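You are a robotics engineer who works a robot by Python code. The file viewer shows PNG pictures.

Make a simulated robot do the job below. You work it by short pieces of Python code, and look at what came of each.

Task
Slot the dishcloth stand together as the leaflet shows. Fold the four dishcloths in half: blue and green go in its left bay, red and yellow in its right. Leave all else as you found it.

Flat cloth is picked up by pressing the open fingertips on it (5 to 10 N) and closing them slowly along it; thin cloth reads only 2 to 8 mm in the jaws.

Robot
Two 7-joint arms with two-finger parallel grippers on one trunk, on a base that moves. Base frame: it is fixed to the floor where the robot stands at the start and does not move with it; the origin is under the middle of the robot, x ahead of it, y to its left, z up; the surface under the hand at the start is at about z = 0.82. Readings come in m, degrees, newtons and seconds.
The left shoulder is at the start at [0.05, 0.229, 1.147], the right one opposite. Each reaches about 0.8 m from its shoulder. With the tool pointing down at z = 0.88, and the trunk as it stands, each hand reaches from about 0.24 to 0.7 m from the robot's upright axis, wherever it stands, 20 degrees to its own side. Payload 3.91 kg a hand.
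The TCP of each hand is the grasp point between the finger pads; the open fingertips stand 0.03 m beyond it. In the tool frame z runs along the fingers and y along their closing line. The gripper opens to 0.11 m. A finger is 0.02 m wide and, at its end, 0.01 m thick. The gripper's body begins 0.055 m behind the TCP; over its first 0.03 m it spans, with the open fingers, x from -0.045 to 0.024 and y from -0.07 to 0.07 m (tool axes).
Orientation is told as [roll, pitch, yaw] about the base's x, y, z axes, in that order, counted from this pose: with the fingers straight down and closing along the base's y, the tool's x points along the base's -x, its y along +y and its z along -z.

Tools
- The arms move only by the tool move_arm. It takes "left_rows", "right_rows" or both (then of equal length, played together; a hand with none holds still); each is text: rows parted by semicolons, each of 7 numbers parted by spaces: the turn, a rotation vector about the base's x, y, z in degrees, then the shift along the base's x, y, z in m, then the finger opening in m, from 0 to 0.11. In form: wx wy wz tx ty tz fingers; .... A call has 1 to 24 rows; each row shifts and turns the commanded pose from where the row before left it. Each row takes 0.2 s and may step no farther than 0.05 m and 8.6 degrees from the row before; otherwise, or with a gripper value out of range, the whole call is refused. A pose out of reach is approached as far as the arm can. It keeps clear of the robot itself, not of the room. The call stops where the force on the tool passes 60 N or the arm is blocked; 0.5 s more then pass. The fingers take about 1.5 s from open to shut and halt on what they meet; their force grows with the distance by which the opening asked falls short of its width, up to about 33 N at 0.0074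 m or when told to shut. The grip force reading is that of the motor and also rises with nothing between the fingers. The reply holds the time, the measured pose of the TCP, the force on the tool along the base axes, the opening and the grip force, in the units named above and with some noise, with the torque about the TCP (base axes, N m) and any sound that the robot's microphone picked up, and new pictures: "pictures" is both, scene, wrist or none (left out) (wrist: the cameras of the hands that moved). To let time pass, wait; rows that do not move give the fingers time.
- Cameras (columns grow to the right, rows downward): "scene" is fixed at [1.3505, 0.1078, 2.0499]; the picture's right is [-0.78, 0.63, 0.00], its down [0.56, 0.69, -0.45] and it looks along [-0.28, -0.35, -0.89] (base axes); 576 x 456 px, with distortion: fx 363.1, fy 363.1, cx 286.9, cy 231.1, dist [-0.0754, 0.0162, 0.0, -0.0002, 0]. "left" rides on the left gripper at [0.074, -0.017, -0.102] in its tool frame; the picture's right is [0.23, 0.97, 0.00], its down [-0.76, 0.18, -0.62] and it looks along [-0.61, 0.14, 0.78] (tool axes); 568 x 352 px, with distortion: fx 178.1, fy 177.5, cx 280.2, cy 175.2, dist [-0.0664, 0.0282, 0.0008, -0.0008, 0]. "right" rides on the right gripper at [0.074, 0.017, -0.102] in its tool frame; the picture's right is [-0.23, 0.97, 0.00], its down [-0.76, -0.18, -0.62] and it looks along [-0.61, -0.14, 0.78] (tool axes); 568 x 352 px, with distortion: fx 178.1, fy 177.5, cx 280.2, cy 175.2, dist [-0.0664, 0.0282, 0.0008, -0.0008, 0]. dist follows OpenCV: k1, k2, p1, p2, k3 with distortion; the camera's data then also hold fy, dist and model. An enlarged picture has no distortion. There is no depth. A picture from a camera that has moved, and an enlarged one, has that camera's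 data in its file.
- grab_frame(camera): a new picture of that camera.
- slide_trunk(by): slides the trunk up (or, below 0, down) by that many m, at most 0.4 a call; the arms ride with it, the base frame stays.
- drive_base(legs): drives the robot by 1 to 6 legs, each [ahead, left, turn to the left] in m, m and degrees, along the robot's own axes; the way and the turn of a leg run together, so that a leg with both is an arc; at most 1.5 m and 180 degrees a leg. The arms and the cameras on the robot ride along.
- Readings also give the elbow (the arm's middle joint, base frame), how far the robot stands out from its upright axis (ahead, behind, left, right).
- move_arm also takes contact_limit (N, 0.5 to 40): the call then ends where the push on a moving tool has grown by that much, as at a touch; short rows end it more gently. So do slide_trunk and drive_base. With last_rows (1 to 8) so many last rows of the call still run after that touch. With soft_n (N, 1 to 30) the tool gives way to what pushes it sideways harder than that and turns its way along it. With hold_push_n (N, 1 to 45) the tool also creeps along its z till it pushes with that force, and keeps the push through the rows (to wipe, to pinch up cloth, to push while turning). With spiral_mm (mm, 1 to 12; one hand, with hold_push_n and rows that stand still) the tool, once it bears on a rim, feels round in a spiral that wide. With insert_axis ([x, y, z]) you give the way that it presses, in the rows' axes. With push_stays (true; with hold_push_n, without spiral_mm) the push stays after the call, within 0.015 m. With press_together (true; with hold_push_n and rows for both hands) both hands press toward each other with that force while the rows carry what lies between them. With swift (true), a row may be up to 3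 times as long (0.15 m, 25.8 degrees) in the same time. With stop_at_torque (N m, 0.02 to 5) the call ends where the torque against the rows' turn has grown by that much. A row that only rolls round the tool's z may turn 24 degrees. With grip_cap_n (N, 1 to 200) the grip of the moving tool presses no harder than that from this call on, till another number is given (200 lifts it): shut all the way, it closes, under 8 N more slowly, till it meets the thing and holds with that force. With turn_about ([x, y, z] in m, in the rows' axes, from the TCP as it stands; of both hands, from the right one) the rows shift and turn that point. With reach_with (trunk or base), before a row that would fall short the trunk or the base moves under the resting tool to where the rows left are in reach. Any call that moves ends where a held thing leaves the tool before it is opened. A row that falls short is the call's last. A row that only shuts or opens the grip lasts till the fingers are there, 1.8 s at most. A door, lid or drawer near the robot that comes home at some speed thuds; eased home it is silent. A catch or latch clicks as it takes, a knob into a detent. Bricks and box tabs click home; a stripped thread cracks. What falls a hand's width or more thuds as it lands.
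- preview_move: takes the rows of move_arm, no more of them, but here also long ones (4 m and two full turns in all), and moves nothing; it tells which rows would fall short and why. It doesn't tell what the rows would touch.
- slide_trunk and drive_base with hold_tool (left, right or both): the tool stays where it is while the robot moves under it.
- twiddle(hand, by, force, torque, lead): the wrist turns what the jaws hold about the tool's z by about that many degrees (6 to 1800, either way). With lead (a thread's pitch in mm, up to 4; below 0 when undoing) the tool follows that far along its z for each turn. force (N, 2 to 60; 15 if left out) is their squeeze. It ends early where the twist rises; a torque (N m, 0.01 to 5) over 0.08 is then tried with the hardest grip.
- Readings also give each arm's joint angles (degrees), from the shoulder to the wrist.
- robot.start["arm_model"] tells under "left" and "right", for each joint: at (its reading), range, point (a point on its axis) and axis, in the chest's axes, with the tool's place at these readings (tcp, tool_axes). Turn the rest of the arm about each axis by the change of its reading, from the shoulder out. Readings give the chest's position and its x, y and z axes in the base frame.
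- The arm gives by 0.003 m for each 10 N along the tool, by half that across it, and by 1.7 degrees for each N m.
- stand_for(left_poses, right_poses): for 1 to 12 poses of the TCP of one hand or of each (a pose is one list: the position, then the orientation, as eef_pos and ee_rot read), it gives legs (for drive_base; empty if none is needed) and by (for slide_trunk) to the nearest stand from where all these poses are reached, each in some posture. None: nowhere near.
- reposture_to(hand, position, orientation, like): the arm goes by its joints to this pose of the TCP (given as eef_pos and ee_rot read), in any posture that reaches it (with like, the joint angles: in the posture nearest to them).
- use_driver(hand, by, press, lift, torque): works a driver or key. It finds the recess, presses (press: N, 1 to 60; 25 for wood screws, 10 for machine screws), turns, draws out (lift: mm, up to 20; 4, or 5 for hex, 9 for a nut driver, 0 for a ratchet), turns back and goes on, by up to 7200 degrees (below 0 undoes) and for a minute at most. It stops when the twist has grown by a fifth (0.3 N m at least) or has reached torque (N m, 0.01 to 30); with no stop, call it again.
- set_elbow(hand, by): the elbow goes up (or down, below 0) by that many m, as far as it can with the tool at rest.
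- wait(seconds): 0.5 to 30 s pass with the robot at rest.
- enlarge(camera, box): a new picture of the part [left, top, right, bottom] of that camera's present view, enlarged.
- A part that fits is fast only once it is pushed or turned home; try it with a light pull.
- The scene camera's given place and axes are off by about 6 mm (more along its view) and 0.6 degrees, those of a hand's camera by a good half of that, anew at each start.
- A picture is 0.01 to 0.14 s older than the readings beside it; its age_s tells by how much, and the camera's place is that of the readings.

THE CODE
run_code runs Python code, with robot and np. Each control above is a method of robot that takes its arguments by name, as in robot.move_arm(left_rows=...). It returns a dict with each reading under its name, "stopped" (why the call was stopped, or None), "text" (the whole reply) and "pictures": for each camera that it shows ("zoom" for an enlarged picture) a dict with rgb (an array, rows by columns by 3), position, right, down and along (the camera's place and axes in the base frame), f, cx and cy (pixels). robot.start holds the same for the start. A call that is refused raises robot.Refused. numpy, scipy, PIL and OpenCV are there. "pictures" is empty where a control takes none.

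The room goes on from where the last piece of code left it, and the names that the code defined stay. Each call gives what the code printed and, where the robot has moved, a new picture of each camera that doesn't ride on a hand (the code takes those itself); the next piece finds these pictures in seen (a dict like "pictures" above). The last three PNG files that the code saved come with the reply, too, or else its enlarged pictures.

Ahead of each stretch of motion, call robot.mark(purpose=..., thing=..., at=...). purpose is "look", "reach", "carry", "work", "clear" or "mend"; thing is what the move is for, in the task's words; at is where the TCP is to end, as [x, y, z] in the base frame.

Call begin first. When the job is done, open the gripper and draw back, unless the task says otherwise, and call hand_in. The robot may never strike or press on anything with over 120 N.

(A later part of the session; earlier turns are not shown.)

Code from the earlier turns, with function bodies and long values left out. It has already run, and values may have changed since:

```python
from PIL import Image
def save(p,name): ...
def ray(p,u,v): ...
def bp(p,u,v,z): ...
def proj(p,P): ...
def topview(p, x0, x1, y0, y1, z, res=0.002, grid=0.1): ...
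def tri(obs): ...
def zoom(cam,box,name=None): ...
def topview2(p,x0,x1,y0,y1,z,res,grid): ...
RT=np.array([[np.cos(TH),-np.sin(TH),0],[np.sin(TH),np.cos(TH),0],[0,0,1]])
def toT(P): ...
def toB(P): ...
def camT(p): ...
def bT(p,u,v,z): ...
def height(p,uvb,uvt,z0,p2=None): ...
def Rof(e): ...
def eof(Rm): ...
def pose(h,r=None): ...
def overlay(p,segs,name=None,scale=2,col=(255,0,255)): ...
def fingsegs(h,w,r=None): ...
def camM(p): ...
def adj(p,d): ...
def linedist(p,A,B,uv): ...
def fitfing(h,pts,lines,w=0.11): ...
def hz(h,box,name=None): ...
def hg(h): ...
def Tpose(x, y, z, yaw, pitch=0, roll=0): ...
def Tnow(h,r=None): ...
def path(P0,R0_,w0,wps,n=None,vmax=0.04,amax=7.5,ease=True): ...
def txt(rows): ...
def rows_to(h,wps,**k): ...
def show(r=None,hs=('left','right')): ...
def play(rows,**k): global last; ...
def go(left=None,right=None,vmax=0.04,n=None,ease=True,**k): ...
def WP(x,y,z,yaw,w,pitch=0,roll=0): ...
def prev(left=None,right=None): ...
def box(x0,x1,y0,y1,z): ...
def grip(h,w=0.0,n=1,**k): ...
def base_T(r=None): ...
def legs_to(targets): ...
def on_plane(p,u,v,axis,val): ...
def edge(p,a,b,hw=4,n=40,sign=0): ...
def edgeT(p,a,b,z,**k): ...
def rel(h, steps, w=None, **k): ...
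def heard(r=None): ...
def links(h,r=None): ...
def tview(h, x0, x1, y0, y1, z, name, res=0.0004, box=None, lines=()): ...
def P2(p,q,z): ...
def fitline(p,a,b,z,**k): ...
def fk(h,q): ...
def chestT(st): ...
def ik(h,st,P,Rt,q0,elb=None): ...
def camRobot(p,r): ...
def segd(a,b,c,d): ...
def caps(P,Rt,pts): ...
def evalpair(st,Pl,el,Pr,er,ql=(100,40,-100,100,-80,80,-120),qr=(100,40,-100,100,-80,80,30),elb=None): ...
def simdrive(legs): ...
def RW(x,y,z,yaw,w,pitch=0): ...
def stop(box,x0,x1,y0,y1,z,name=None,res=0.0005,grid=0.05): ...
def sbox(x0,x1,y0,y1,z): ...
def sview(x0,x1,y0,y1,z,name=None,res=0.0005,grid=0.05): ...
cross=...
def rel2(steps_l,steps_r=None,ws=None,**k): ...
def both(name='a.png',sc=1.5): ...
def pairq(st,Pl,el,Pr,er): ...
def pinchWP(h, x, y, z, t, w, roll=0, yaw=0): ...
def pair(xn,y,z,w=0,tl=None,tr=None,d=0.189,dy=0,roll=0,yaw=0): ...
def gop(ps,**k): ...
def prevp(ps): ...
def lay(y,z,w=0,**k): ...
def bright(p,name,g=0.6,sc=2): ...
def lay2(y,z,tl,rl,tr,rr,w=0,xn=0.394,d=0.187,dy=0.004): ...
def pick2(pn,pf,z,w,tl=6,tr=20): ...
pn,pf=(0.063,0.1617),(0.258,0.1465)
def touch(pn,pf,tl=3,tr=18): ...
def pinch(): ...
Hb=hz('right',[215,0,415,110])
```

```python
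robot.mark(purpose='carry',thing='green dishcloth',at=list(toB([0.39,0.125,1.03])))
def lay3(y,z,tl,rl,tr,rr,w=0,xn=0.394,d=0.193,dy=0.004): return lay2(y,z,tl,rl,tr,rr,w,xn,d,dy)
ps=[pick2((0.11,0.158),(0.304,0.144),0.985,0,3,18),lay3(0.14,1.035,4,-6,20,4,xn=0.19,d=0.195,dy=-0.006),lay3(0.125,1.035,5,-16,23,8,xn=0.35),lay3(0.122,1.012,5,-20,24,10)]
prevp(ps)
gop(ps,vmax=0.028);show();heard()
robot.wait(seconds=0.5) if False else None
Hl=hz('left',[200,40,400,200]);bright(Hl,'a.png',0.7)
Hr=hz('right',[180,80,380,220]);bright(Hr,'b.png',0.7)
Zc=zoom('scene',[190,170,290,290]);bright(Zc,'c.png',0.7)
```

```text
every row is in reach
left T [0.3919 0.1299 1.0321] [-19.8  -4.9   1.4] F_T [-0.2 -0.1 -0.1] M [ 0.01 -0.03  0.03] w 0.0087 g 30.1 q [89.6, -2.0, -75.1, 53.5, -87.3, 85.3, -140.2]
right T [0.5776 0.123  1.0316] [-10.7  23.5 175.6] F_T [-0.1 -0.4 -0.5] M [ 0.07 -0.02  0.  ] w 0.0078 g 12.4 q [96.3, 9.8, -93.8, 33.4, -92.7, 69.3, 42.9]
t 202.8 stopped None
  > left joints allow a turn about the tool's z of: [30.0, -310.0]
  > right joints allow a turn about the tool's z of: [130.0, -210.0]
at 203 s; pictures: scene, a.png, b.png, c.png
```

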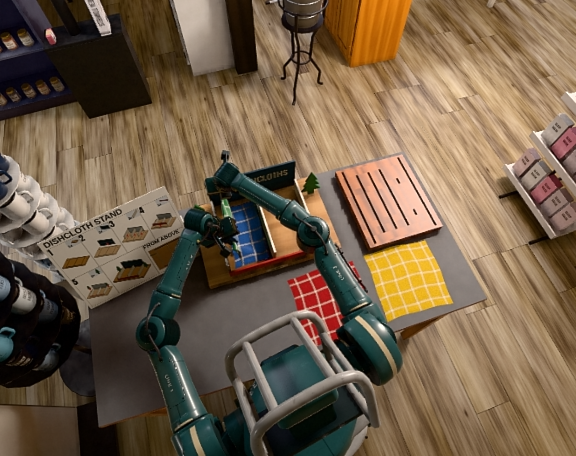

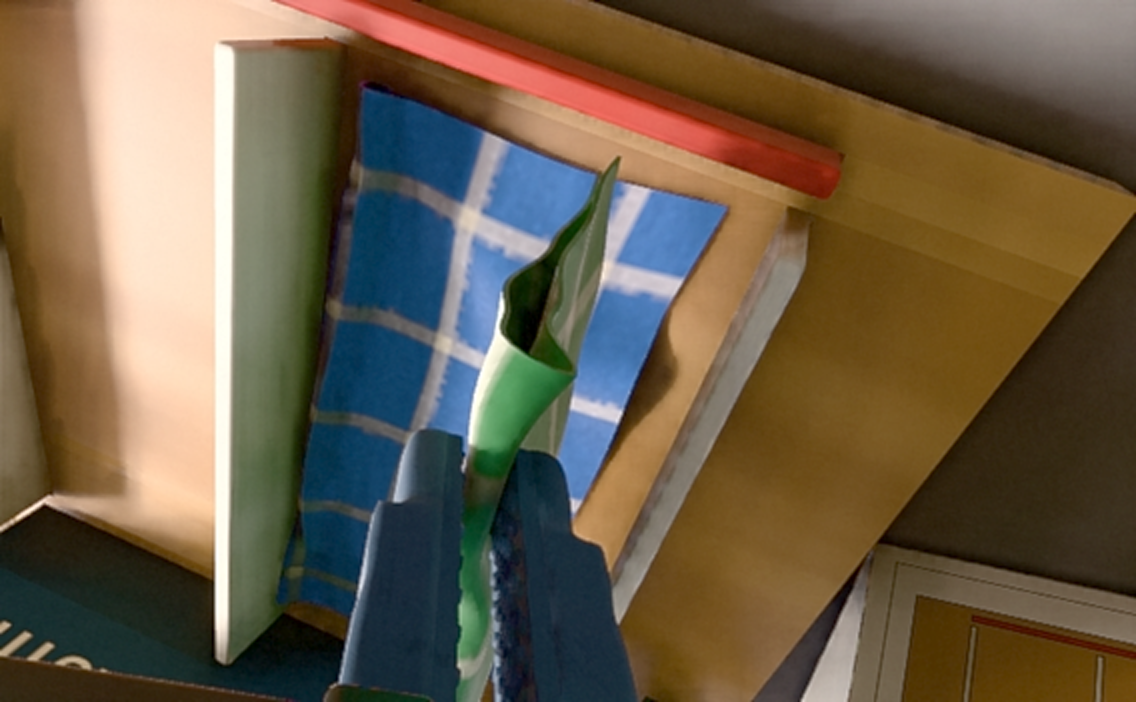

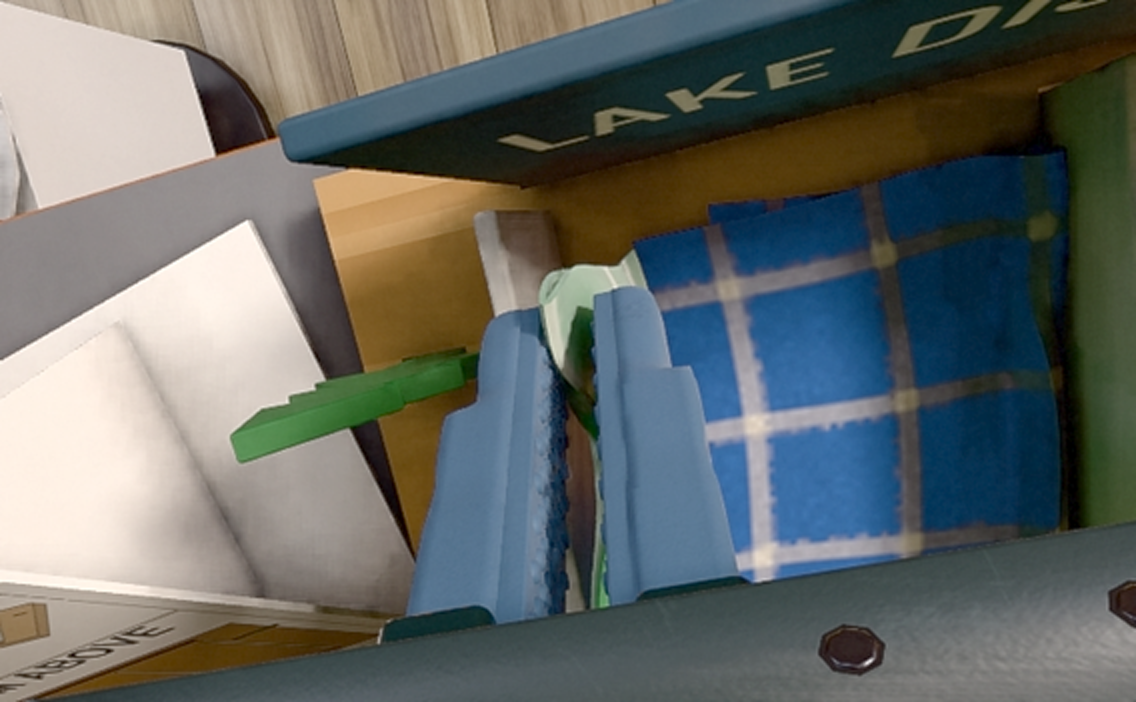

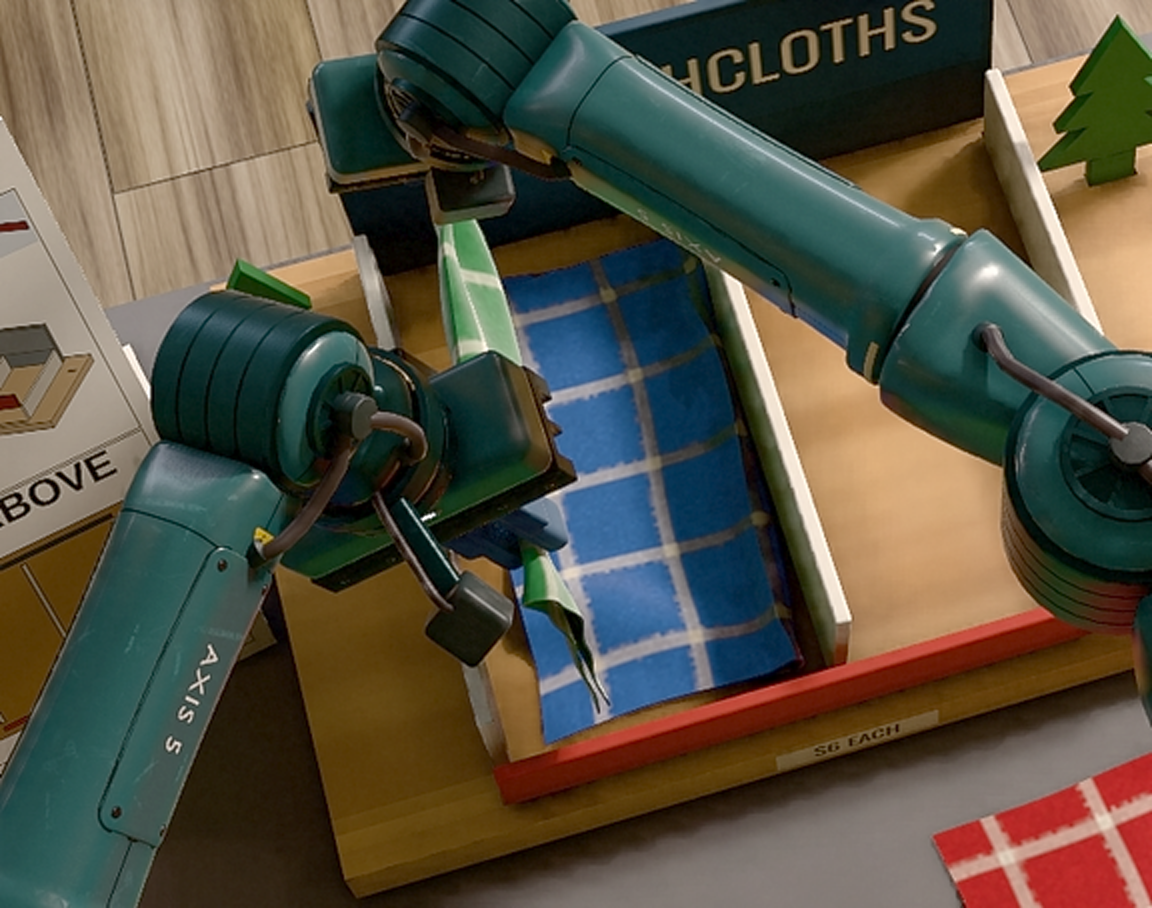

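```python
print([ (toT(t[0]),t[1]) for t in(tri([(Hl,618/2,157/2),(Zc,607/2,706/2)]),tri([(Hl,598/2,180/2),(Zc,598/2,712/2)]))])
robot.mark(purpose='work',thing='green dishcloth',at=list(toB([0.395,0.05,0.90])))
k=dict(xn=0.398,d=0.194)
dn=[lay3(0.145,0.998,5,-20,25,12,**k),lay3(0.168,0.984,5,-20,26,15,**k),lay3(0.168,0.969,5,-20,26,15,**k),lay3(0.15,0.961,5,-20,26,12,**k),lay3(0.125,0.949,5,-20,26,8,**k)]
dn2=[lay3(0.095,0.925,6,-20,26,4,**k),lay3(0.066,0.898,7,-18,27,0,**k),lay3(0.045,0.883,8,-16,28,0,**k)]
prevp(dn+dn2)
gop(dn,vmax=0.012);show();heard()
Hl=hz('left',[200,40,400,200]);bright(Hl,'a.png',0.7)
Hr=hz('right',[180,80,380,220]);bright(Hr,'b.png',0.7)
```

```text
[(array([0.3567, 0.11  , 0.8965]), [0.0018, 0.0018]), (array([0.3602, 0.1106, 0.8942]), [0.0038, 0.0038])]
every row is in reach
left T [0.3967 0.132  0.9697] [-20.2  -4.8   2. ] F_T [ 0.1 -0.2 -0.1] M [0.01 0.   0.02] w 0.0087 g 30.1 q [83.7, -1.6, -77.7, 53.2, -89.8, 79.7, -141.8]
right T [0.5825 0.1255 0.9685] [ -9.3  25.9 175.7] F_T [ 0.3 -0.6 -0.4] M [0.09 0.05 0.03] w 0.0078 g 12.5 q [90.8, 9.3, -96.7, 34.2, -96.4, 62.2, 46.1]
t 205.9 stopped None
  > left joints allow a turn about the tool's z of: [30.0, -310.0]
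  > right joints allow a turn about the tool's z of: [120.0, -210.0]
at 206 s; pictures: scene, a.png, b.png
```

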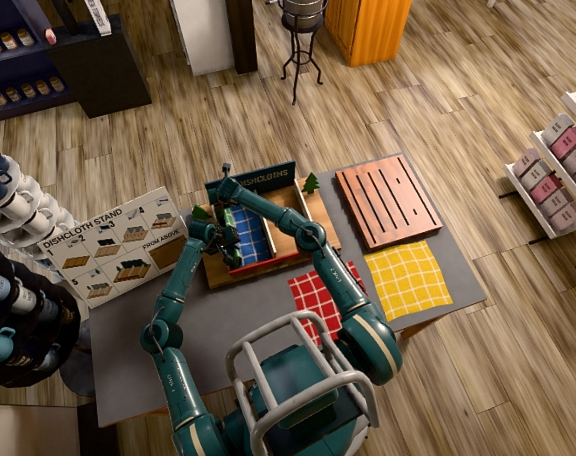

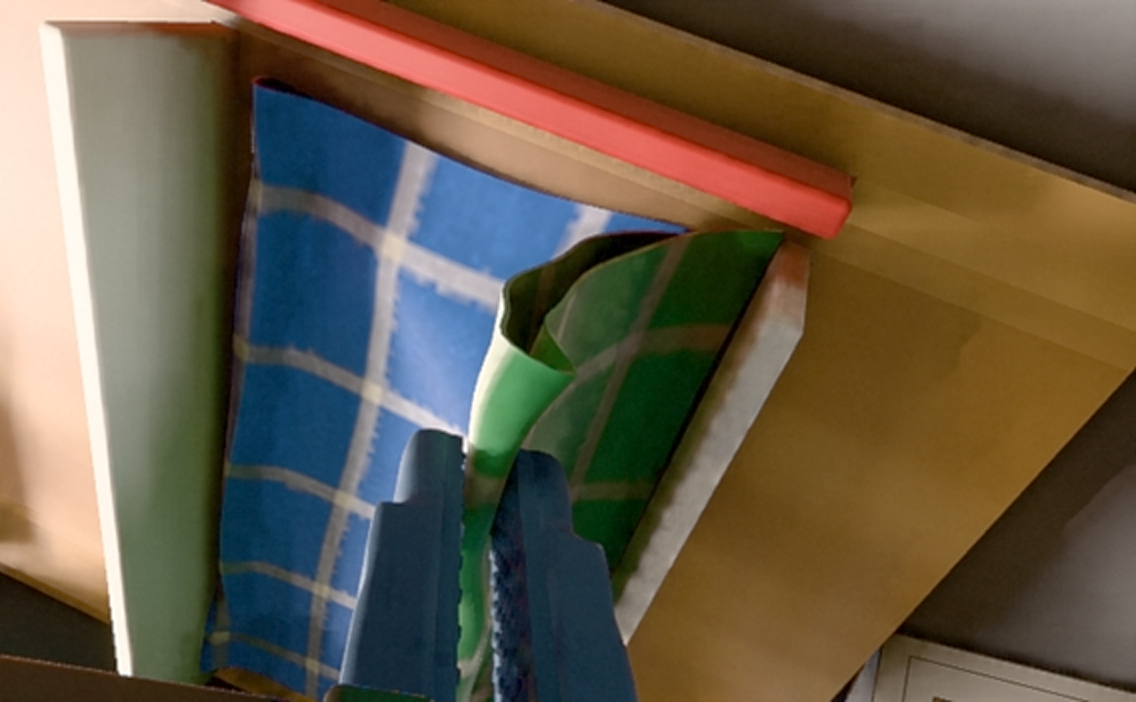

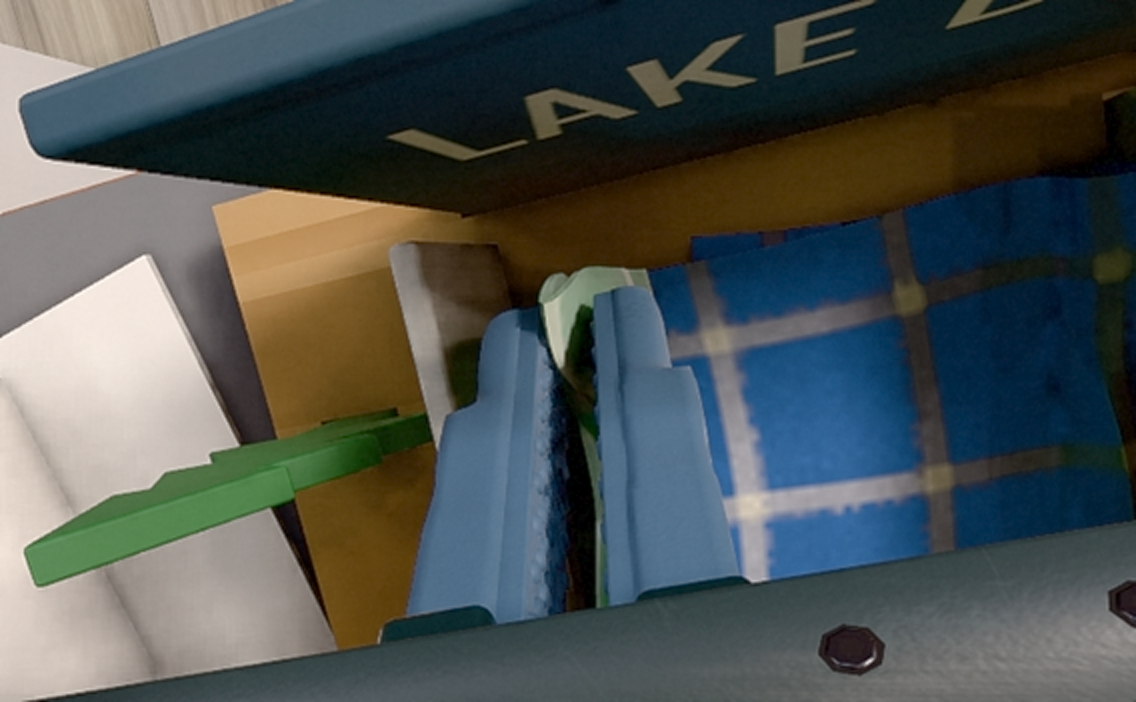

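```python
Hr2=hz('right',[245,110,325,170]);bright(Hr2,'a.png',0.7)
Zc=zoom('scene',[205,185,275,265]);bright(Zc,'c.png',0.7)
```

```text
at 206 s; pictures: a.png, c.png
```

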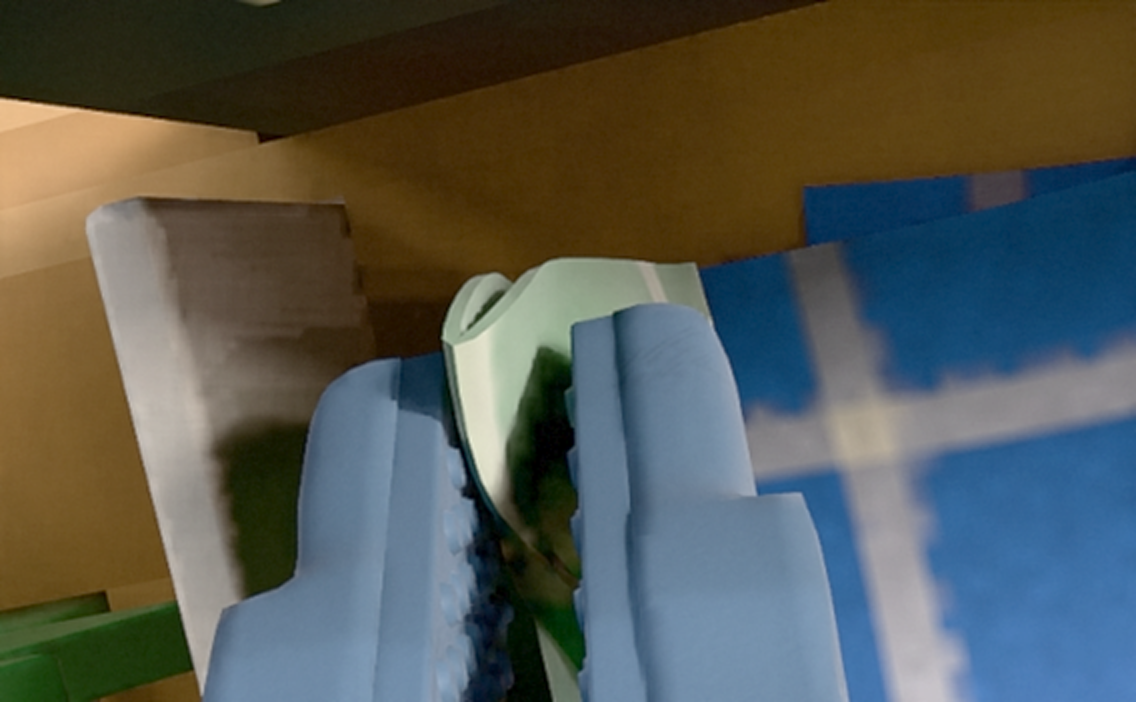

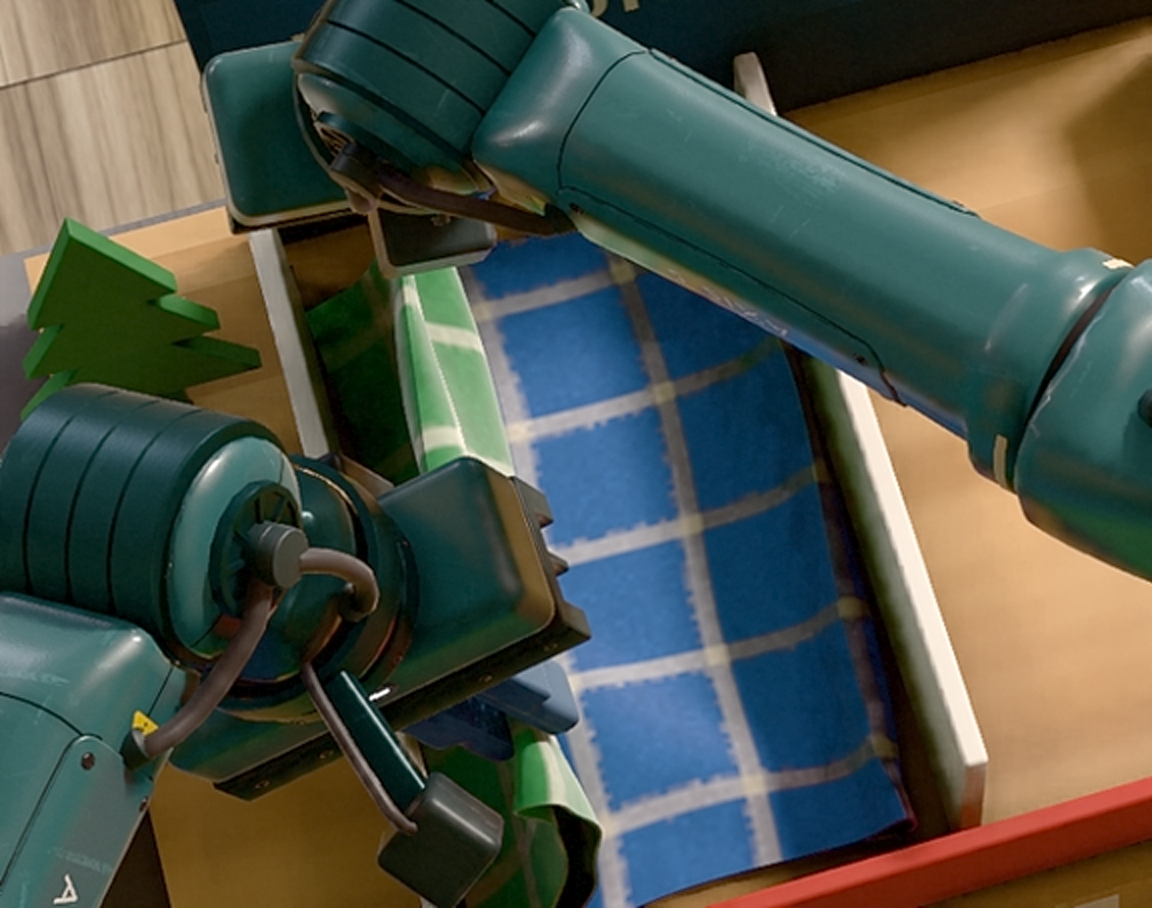

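```python
k=dict(xn=0.399,d=0.195)
dn2=[lay3(0.095,0.925,5,-20,26,4,**k),lay3(0.066,0.898,6,-18,27,0,**k),lay3(0.044,0.883,7,-16,28,0,**k)]
prevp(dn2)
gop(dn2,vmax=0.012);show();heard()
Hl=hz('left',[200,40,440,220]);bright(Hl,'a.png',0.7)
Hr=hz('right',[150,80,380,220]);bright(Hr,'b.png',0.7)
Zc=zoom('scene',[200,185,290,285]);bright(Zc,'c.png',0.7)
```

```text
every row is in reach
left T [0.3963 0.0498 0.9041] [-16.   -6.4   1.6] F_T [-0.1  0.1 -0.2] M [-0.01 -0.05  0.03] w 0.0087 g 30.7 q [79.8, -16.9, -83.7, 39.4, -95.2, 72.9, -140.6]
right T [0.5836 0.0483 0.9025] [   0.1   27.7 -179.9] F_T [ 0.2 -0.5 -0.4] M [0.07 0.03 0.01] w 0.0078 g 12.4 q [87.0, 19.2, -102.8, 45.5, -103.5, 58.7, 49.6]
t 208.2 stopped None
  > left joints allow a turn about the tool's z of: [30.0, -140.0]
  > right joints allow a turn about the tool's z of: [120.0, -220.0]
at 208 s; pictures: scene, a.png, b.png, c.png
```

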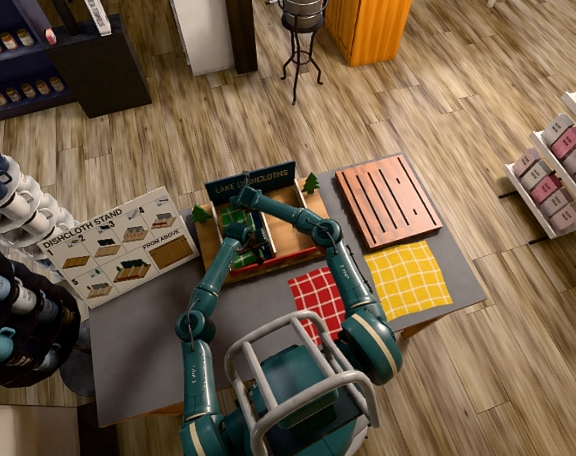

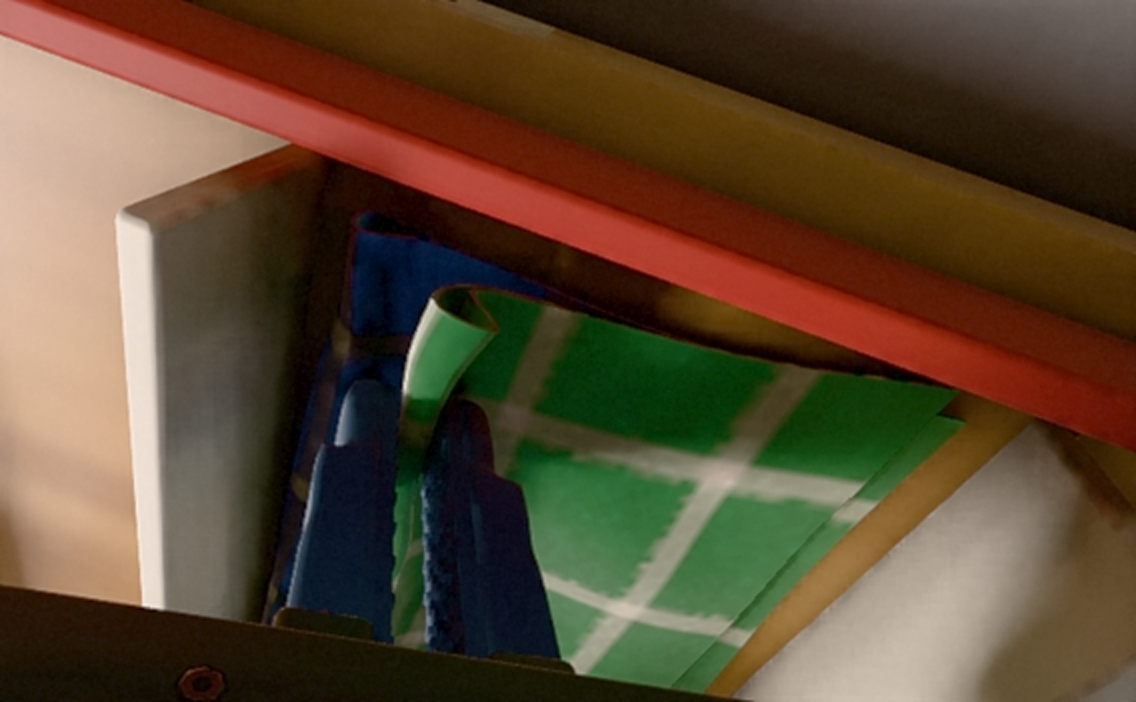

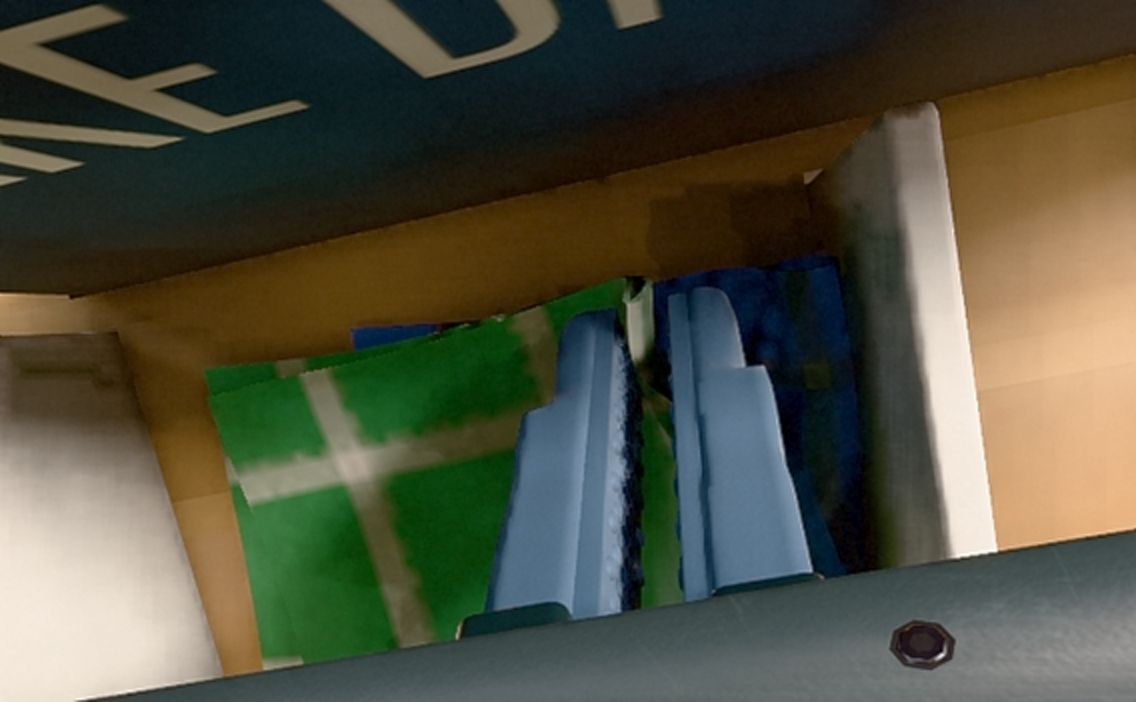

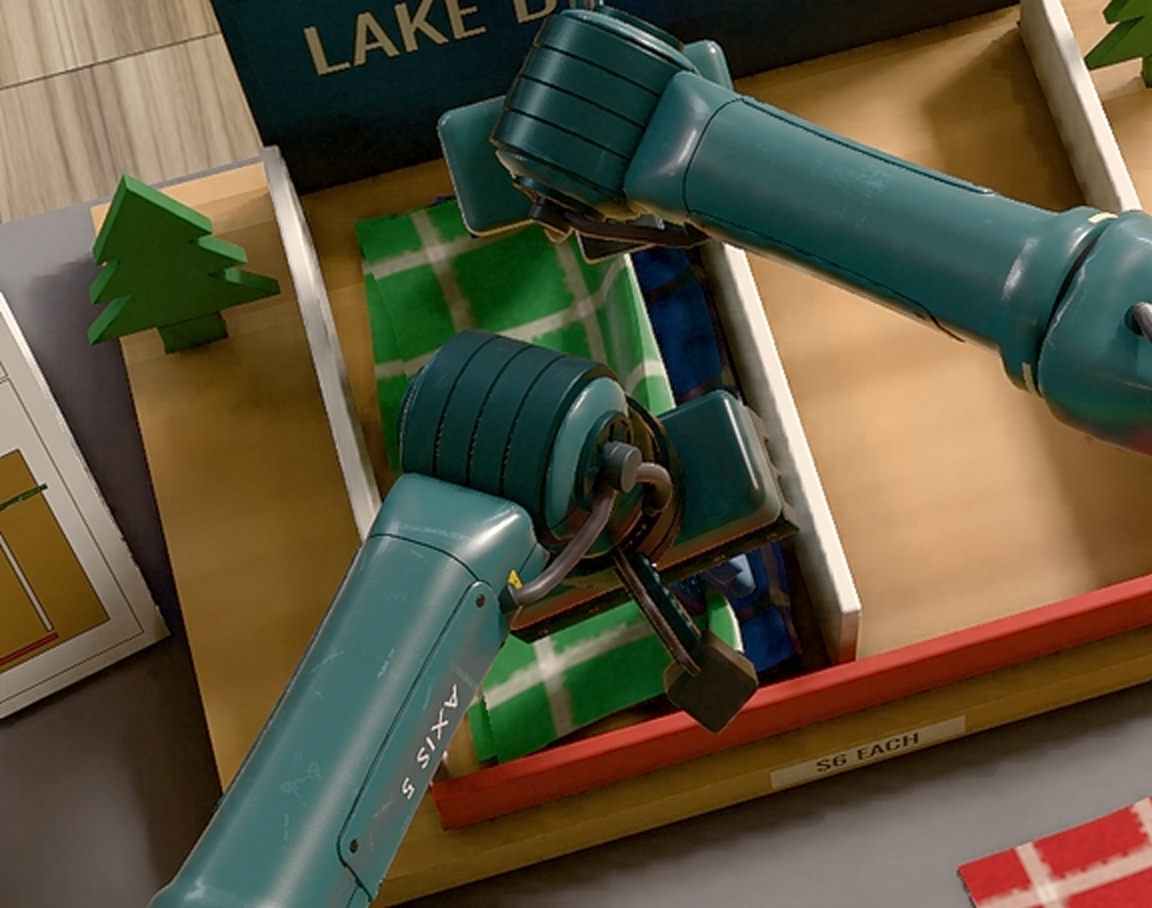

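```python
robot.mark(purpose='clear',thing='green dishcloth',at=list(toB([0.30,0.04,0.99])))
rel2([(0,-0.004,0),(0,-0.005,0.004),(0,-0.004,0.008),(-0.002,-0.001,0.012)],ws=[0.015,0.02,0.02,0.02]);show()
gop([lay3(0.035,0.94,7,-14,26,0,w=0.025,xn=0.38),lay3(0.04,0.975,6,-8,22,0,w=0.04,xn=0.31)],vmax=0.03)
show();heard()
Hl=hz('left',[100,0,470,220]);bright(Hl,'a.png',0.7)
Hr=hz('right',[100,0,470,220]);bright(Hr,'b.png',0.7)
```

```text
left T [0.3937 0.0365 0.9277] [-16.1  -6.4   1.6] F_T [-0.1  0.1  0. ] M [-0.01 -0.01  0.01] w 0.0198 g 0.1 q [82.2, -18.5, -82.9, 39.3, -94.4, 74.7, -139.0]
right T [0.5817 0.0345 0.9261] [   0.1   27.6 -179.8] F_T [ 0.3 -0.7 -0.6] M [0.09 0.   0.03] w 0.0198 g 0.2 q [89.7, 22.7, -102.4, 50.2, -103.3, 60.9, 49.8]
t 209.5 stopped None
left T [0.3082 0.0428 0.997 ] [-8.  -6.   0.9] F_T [0. 0. 0.] M [0.   0.   0.01] w 0.0408 g 0.2 q [90.3, -8.4, -83.4, 71.0, -93.7, 86.5, -116.1]
right T [0.494  0.0432 0.9958] [   0.    22.4 -180. ] F_T [ 0.3 -0.5 -0.5] M [0.07 0.03 0.02] w 0.0408 g 0.0 q [100.7, 32.3, -103.0, 77.1, -99.4, 74.1, 62.8]
t 211.1 stopped None
  > left joints allow a turn about the tool's z of: [50.0, -290.0]
  > right joints allow a turn about the tool's z of: [110.0, -230.0]
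at 211 s; pictures: scene, a.png, b.png
```

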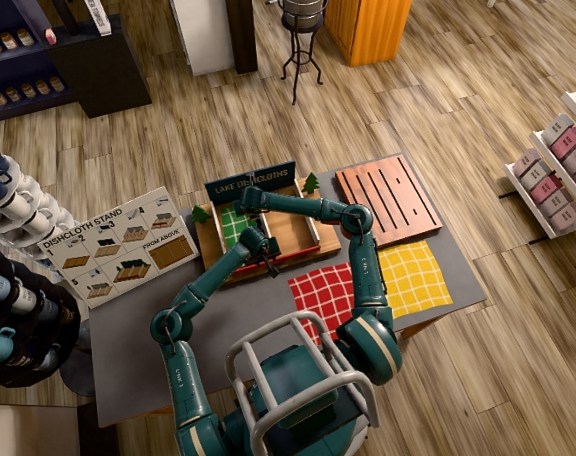

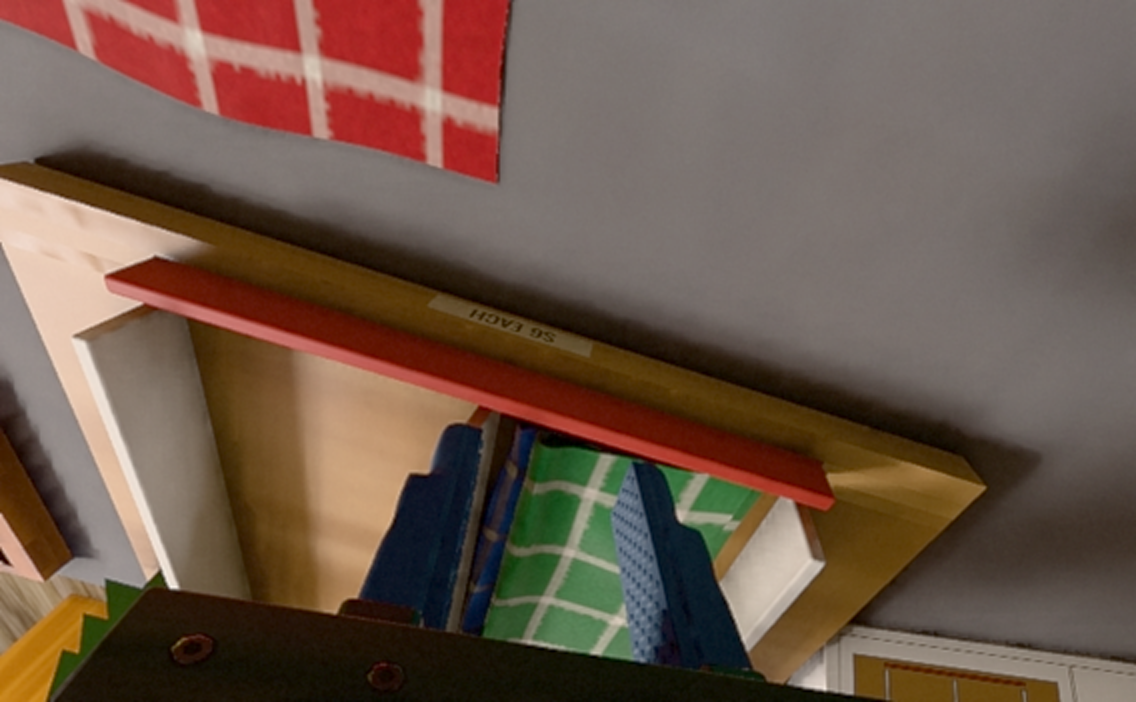

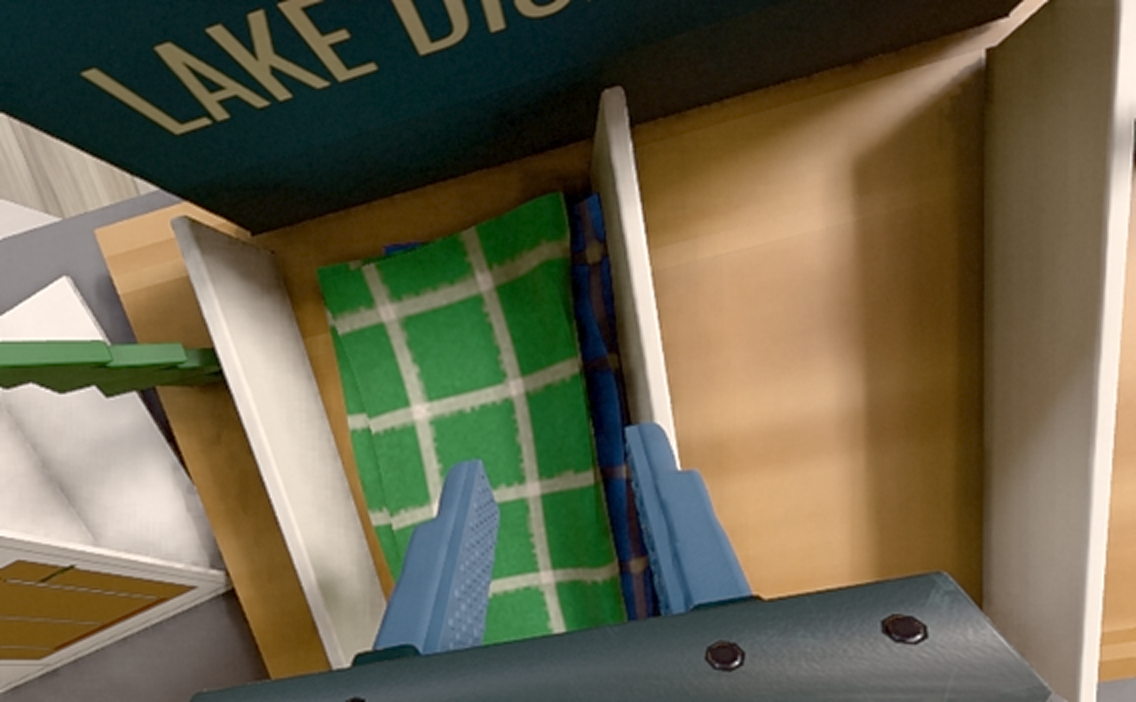

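```python
def ev(st,p):
    Rl,Rr=RT.T@p[0][1],RT.T@p[1][1];Pl,Pr=toT(p[0][0]),toT(p[1][0])
    a=ik('left',st,Pl,Rl,(90,0,-95,80,-95,75,-115),0.0);b=ik('right',st,Pr,Rr,(95,15,-100,60,-95,70,65),0.0)
    d=min(segd(x[0],x[1],y[0],y[1])-x[2]-y[2] for x in caps(Pl,Rl,a[2]) for y in caps(Pr,Rr,b[2]))
    c=chestT(st)[0]+np.array([0,0,-0.03]);dc=min(segd(x[0],x[1],c,c)-x[2]-0.17 for x in caps(Pl,Rl,a[2])[1:]+caps(Pr,Rr,b[2])[1:])
    return 'e%.0f g%.3f c%.3f q2 %.0f q4 %.0f %.0f'%(max(a[1],b[1]),d,dc,a[0][1],a[0][3],b[0][3])
pn,pf=(0.063,-0.134),(0.258,-0.136)
k=dict(xn=0.398,d=0.194)
for s_ in[(-0.16,-0.09,16),(-0.16,-0.12,16),(-0.16,-0.11,10),(-0.16,-0.13,20)]:
    print(s_,[ev(s_,p) for p in[pick2(pn,pf,0.833,0,3,18),lay3(0.005,0.97,5,-20,26,15,**k),lay3(-0.125,0.875,7,-18,28,-14,**k)]])
pn,pf=(0.063,-0.419),(0.258,-0.431)
for s_ in[(-0.22,-0.38,16),(-0.26,-0.43,16),(-0.22,-0.38,5),(-0.28,-0.47,16)]:
    print(s_,np.hypot(s_[0]-0.03,s_[1]+0.62).round(3),[ev(s_,p) for p in[pick2(pn,pf,0.833,0,3,18),pick2(pn,pf,1.03,0,3,18)]])
```

```text
(-0.16, -0.09, 16) ['e0 g0.037 c0.009 q2 -13 q4 112 126', 'e0 g0.033 c0.206 q2 4 q4 55 24', 'e0 g-0.016 c0.139 q2 -17 q4 39 37']
(-0.16, -0.12, 16) ['e0 g0.037 c0.005 q2 -8 q4 117 123', 'e5 g0.026 c0.173 q2 8 q4 57 8', 'e0 g-0.020 c0.158 q2 -12 q4 45 26']
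(-0.16, -0.11, 10) ['e0 g0.033 c0.006 q2 -6 q4 119 119', 'e19 g0.022 c0.156 q2 17 q4 66 8', 'e9 g-0.036 c0.162 q2 -3 q4 55 8']
(-0.16, -0.13, 20) ['e0 g0.039 c0.004 q2 -9 q4 117 125', 'e0 g0.035 c0.202 q2 1 q4 49 22', 'e0 g-0.011 c0.137 q2 -18 q4 37 37']
(-0.22, -0.38, 16) 0.347 ['e0 g0.040 c0.056 q2 -10 q4 104 116', 'e0 g0.040 c0.005 q2 -8 q4 104 117']
(-0.26, -0.43, 16) 0.347 ['e0 g0.040 c0.086 q2 -1 q4 104 102', 'e0 g0.040 c0.042 q2 1 q4 104 103']
(-0.22, -0.38, 5) 0.347 ['e0 g0.040 c0.056 q2 -1 q4 111 105', 'e0 g0.039 c0.005 q2 2 q4 112 107']
(-0.28, -0.47, 16) 0.344 ['e0 g0.040 c0.108 q2 6 q4 104 92', 'e0 g0.040 c0.067 q2 8 q4 105 94']
at 211 s; pictures: none, as the robot has not moved
```

```python
robot.mark(purpose='reach',thing='red dishcloth',at=list(toB([0.063,-0.135,0.853])))
last=robot.drive_base(legs=legs_to([(-0.166,-0.088,17)]));st=base_T();print(st);heard()
pn,pf=(0.063,-0.146+0.002+0.008),(0.258,-0.1485+0.005+0.008)
ps=[pick2((0.16,-0.128),(0.352,-0.128),0.945,0.045,4,20),pick2((0.075,-0.135),(0.268,-0.135),0.895,0.045,3,18),pick2(pn,pf,0.86,0.045,3,18)]
prevp(ps+[pick2(pn,pf,0.83,0.045,3,18)])
k=dict(xn=0.398,d=0.194)
prevp([lay3(-0.04,1.02,5,-20,24,10,**k),lay3(0.005,0.97,5,-20,26,15,**k),lay3(-0.07,0.92,6,-20,26,0,**k),lay3(-0.125,0.875,11,-18,28,-14,**k)])
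im=sview(0.33,0.66,-0.02,0.19,0.86,None,0.0004);Image.fromarray((255*(im/255.)**0.7).astype(np.uint8)).save('b.png')
```

```text
(np.float64(-0.16637432157582088), np.float64(-0.09230143617617946), np.float64(17.14))
left hand would fall short: row 6, 7, 8, 9 (row 6: the arm would meet the robot's body; short by 0.005 m and 0.0 degrees; the last pose is in reach with the trunk moved by -0.35 m; with reach_with the robot looks for a place from which the rows are in reach)
every row is in reach
at 213 s; pictures: scene, b.png
```

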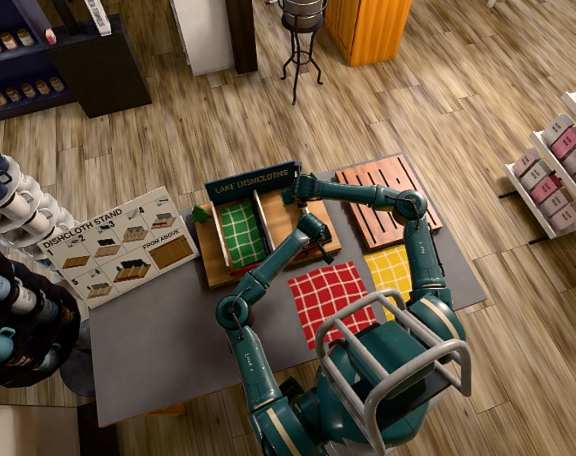

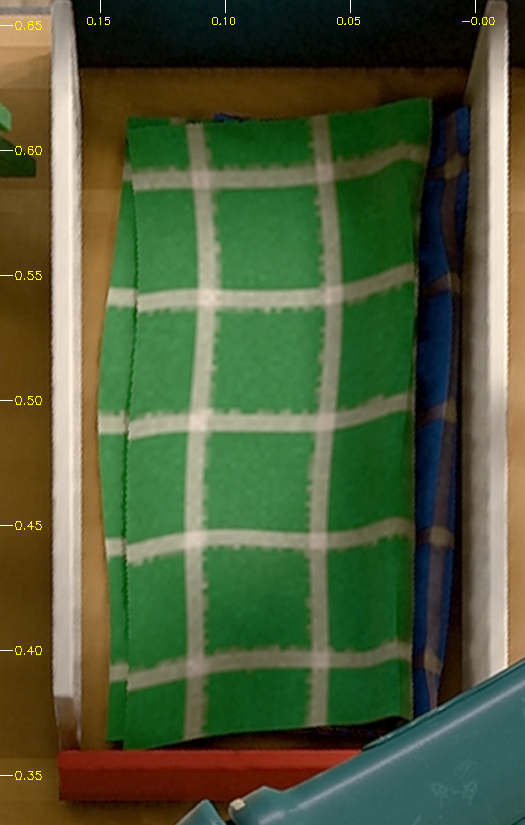

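```python
for tl,xn in[(0,0.064),(0,0.068),(-3,0.064),(3,0.07)]:
    pn=(xn,-0.136)
    ps=[pick2((0.16,-0.128),(0.352,-0.128),0.945,0.045,3,20),pick2((0.085,-0.135),(0.275,-0.135),0.895,0.045,tl,18),pick2(pn,pf,0.86,0.045,tl,18),pick2(pn,pf,0.829,0.045,tl,18),pick2((0.09,-0.135),(0.28,-0.135),0.91,0.045,tl,18),pick2((0.12,-0.125),(0.31,-0.125),0.985,0.045,tl,18)]
    print(tl,xn);prevp(ps)
```

```text
0 0.064
left hand would fall short: row 7, 8 (row 7: the arm would meet the robot's body; short by 0.008 m and 0.0 degrees; another posture of the arm reaches the last pose; with reach_with the robot looks for a place from which the rows are in reach)
0 0.068
left hand would fall short: row 7, 8 (row 7: the arm would meet the robot's body; short by 0.004 m and 0.0 degrees; another posture of the arm reaches the last pose; with reach_with the robot looks for a place from which the rows are in reach)
-3 0.064
left hand would fall short: row 8 (row 8: the arm would meet the robot's body; short by 0.033 m and 0.0 degrees; another posture of the arm reaches the last pose; with reach_with the robot looks for a place from which the rows are in reach)
3 0.07
left hand would fall short: row 7, 8 (row 7: the arm would meet the robot's body; short by 0.013 m and 0.0 degrees; another posture of the arm reaches the last pose; with reach_with the robot looks for a place from which the rows are in reach)
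at 213 s; pictures: scene
```

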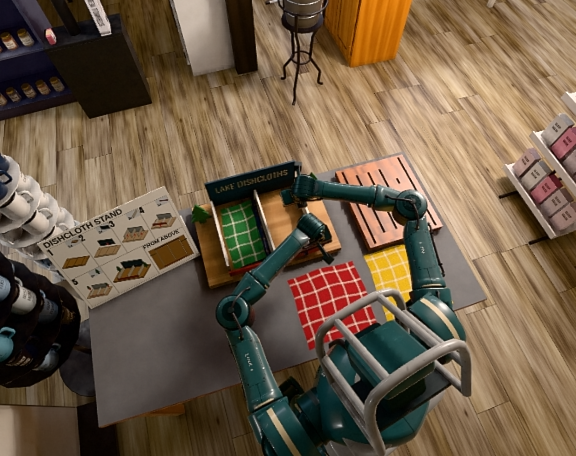

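```python
links('left')
last=robot.set_elbow(hand='left',by=0.07);links('left');heard();show(hs=['left'])
for tl,xn in[(2,0.064),(0,0.066)]:
    pn=(xn,-0.136)
    ps=[pick2((0.16,-0.128),(0.352,-0.128),0.945,0.045,3,20),pick2((0.085,-0.135),(0.275,-0.135),0.895,0.045,tl,18),pick2(pn,pf,0.86,0.045,tl,18),pick2(pn,pf,0.829,0.045,tl,18),pick2((0.09,-0.135),(0.28,-0.135),0.91,0.045,tl,18),pick2((0.12,-0.125),(0.31,-0.125),0.985,0.045,tl,18)]
    print(tl,xn);prevp(ps)
```

```text
left shoulder [-0.187  0.14   1.148] elbow [0.123 0.165 1.152] wrist [ 0.279 -0.088  1.184]
left shoulder [-0.187  0.139  1.147] elbow [0.114 0.158 1.224] wrist [ 0.279 -0.09   1.184]
left T [ 0.2993 -0.1155  0.9971] [-7.9 -5.8  2.1] F_T [-0.1 -0.  -0.1] M [-0.   -0.02  0.  ] w 0.0408 g 0.0 q [105.5, -9.4, -102.8, 70.8, -71.7, 71.4, -118.1]
t 214.3 stopped None
2 0.064
left hand would fall short: row 7, 8 (row 7: the arm would meet the robot's body; short by 0.014 m and 0.0 degrees; another posture of the arm reaches the last pose; with reach_with the robot looks for a place from which the rows are in reach)
0 0.066
left hand would fall short: row 7, 8 (row 7: the arm would meet the robot's body; short by 0.006 m and 0.0 degrees; another posture of the arm reaches the last pose; with reach_with the robot looks for a place from which the rows are in reach)
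at 214 s; pictures: scene
```

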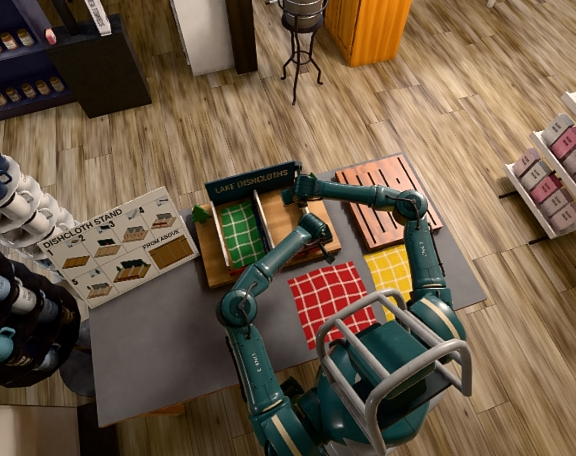

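```python
def redps(dx,dy,tl=3):
    s=lambda p:(p[0]+dx,p[1]+dy)
    return [pick2(s((0.16,-0.128)),s((0.352,-0.128)),0.945,0.045,3,20),pick2(s((0.08,-0.135)),s((0.272,-0.135)),0.895,0.045,tl,18),pick2(s((0.063,-0.136)),s(pf),0.86,0.045,tl,18),pick2(s((0.063,-0.136)),s(pf),0.829,0.045,tl,18),pick2(s((0.085,-0.135)),s((0.28,-0.135)),0.91,0.045,tl,18),pick2(s((0.12,-0.125)),s((0.31,-0.125)),0.985,0.045,tl,18)]
for dx,dy in[(0,0.02),(0,0.04),(0.015,0.0),(0.03,0),(0.03,0.03)]:
    print(dx,dy);prevp(redps(dx,dy))
for dy in(0.02,0.04):
    print('lay from stand shifted',dy);prevp([lay3(-0.04+dy,1.02,5,-20,25,14,**k),lay3(0.005+dy,0.97,5,-20,28,20,**k),lay3(-0.07+dy,0.92,6,-20,27,4,**k),lay3(-0.125+dy,0.875,11,-18,29,-12,**k)])
```

```text
0 0.02
left hand would fall short: row 7, 8 (row 7: the arm would meet the robot's body; short by 0.012 m and 0.0 degrees; another posture of the arm reaches the last pose; with reach_with the robot looks for a place from which the rows are in reach)
0 0.04
left hand would fall short: row 7, 8 (row 7: the arm would meet the robot's body; short by 0.003 m and 0.0 degrees; another posture of the arm reaches the last pose; with reach_with the robot looks for a place from which the rows are in reach)
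0.015 0.0
left hand would fall short: row 7, 8 (row 7: the arm would meet the robot's body; short by 0.006 m and 0.0 degrees; another posture of the arm reaches the last pose; with reach_with the robot looks for a place from which the rows are in reach)
0.03 0
every row is in reach
0.03 0.03
every row is in reach
lay from stand shifted 0.02
every row is in reach
lay from stand shifted 0.04
right hand would fall short: row 5 (row 5: the arm is stretched; short by 0.011 m and 1.0 degrees; the last pose is in reach with the trunk moved by -0.1 m; with reach_with the robot looks for a place from which the rows are in reach)
at 214 s; pictures: scene
```

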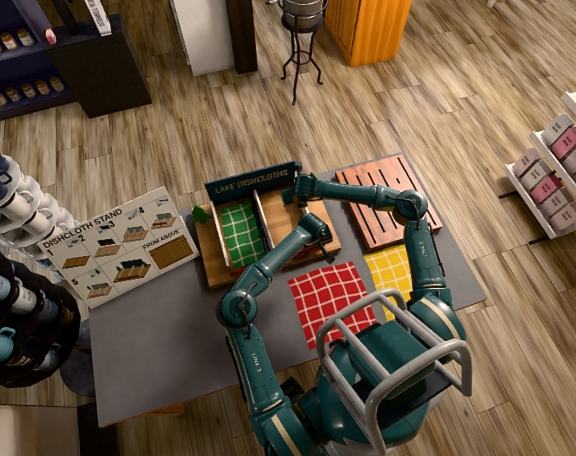

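```python
last=robot.drive_base(legs=legs_to([(-0.21,-0.105,17)]));st=base_T();print(st);heard()
pn=(0.063,-0.136)
ps=redps(0,0)
prevp(ps)
gop(ps[:3]);show();heard()
Hl=hz('left',[150,40,430,220]);Hr=hz('right',[140,40,420,220])
Image.fromarray(np.vstack([overlay(Hl,cross(*pn)),overlay(Hr,cross(*pf))])).save('a.png')
```

```text
(np.float64(-0.2108292374745171), np.float64(-0.10385004875258202), np.float64(16.840000000000003))
every row is in reach
left T [ 0.062  -0.1354  0.8817] [-0.1 -3.   0.2] F_T [0.1 0.  0.1] M [0.   0.   0.02] w 0.0438 g 0.1 q [106.0, -13.7, -114.0, 107.8, -85.5, 59.8, -79.0]
right T [ 0.2514 -0.1354  0.8804] [ -0.1  18.2 179.8] F_T [ 0.3 -0.4 -0.4] M [0.06 0.02 0.01] w 0.0438 g 0.1 q [92.7, 41.4, -110.3, 118.2, -116.0, 74.9, 99.9]
t 217.6 stopped None
  > left joints allow a turn about the tool's z of: [90.0, -230.0]
  > right joints allow a turn about the tool's z of: [80.0, -280.0]
at 218 s; pictures: scene, a.png
```

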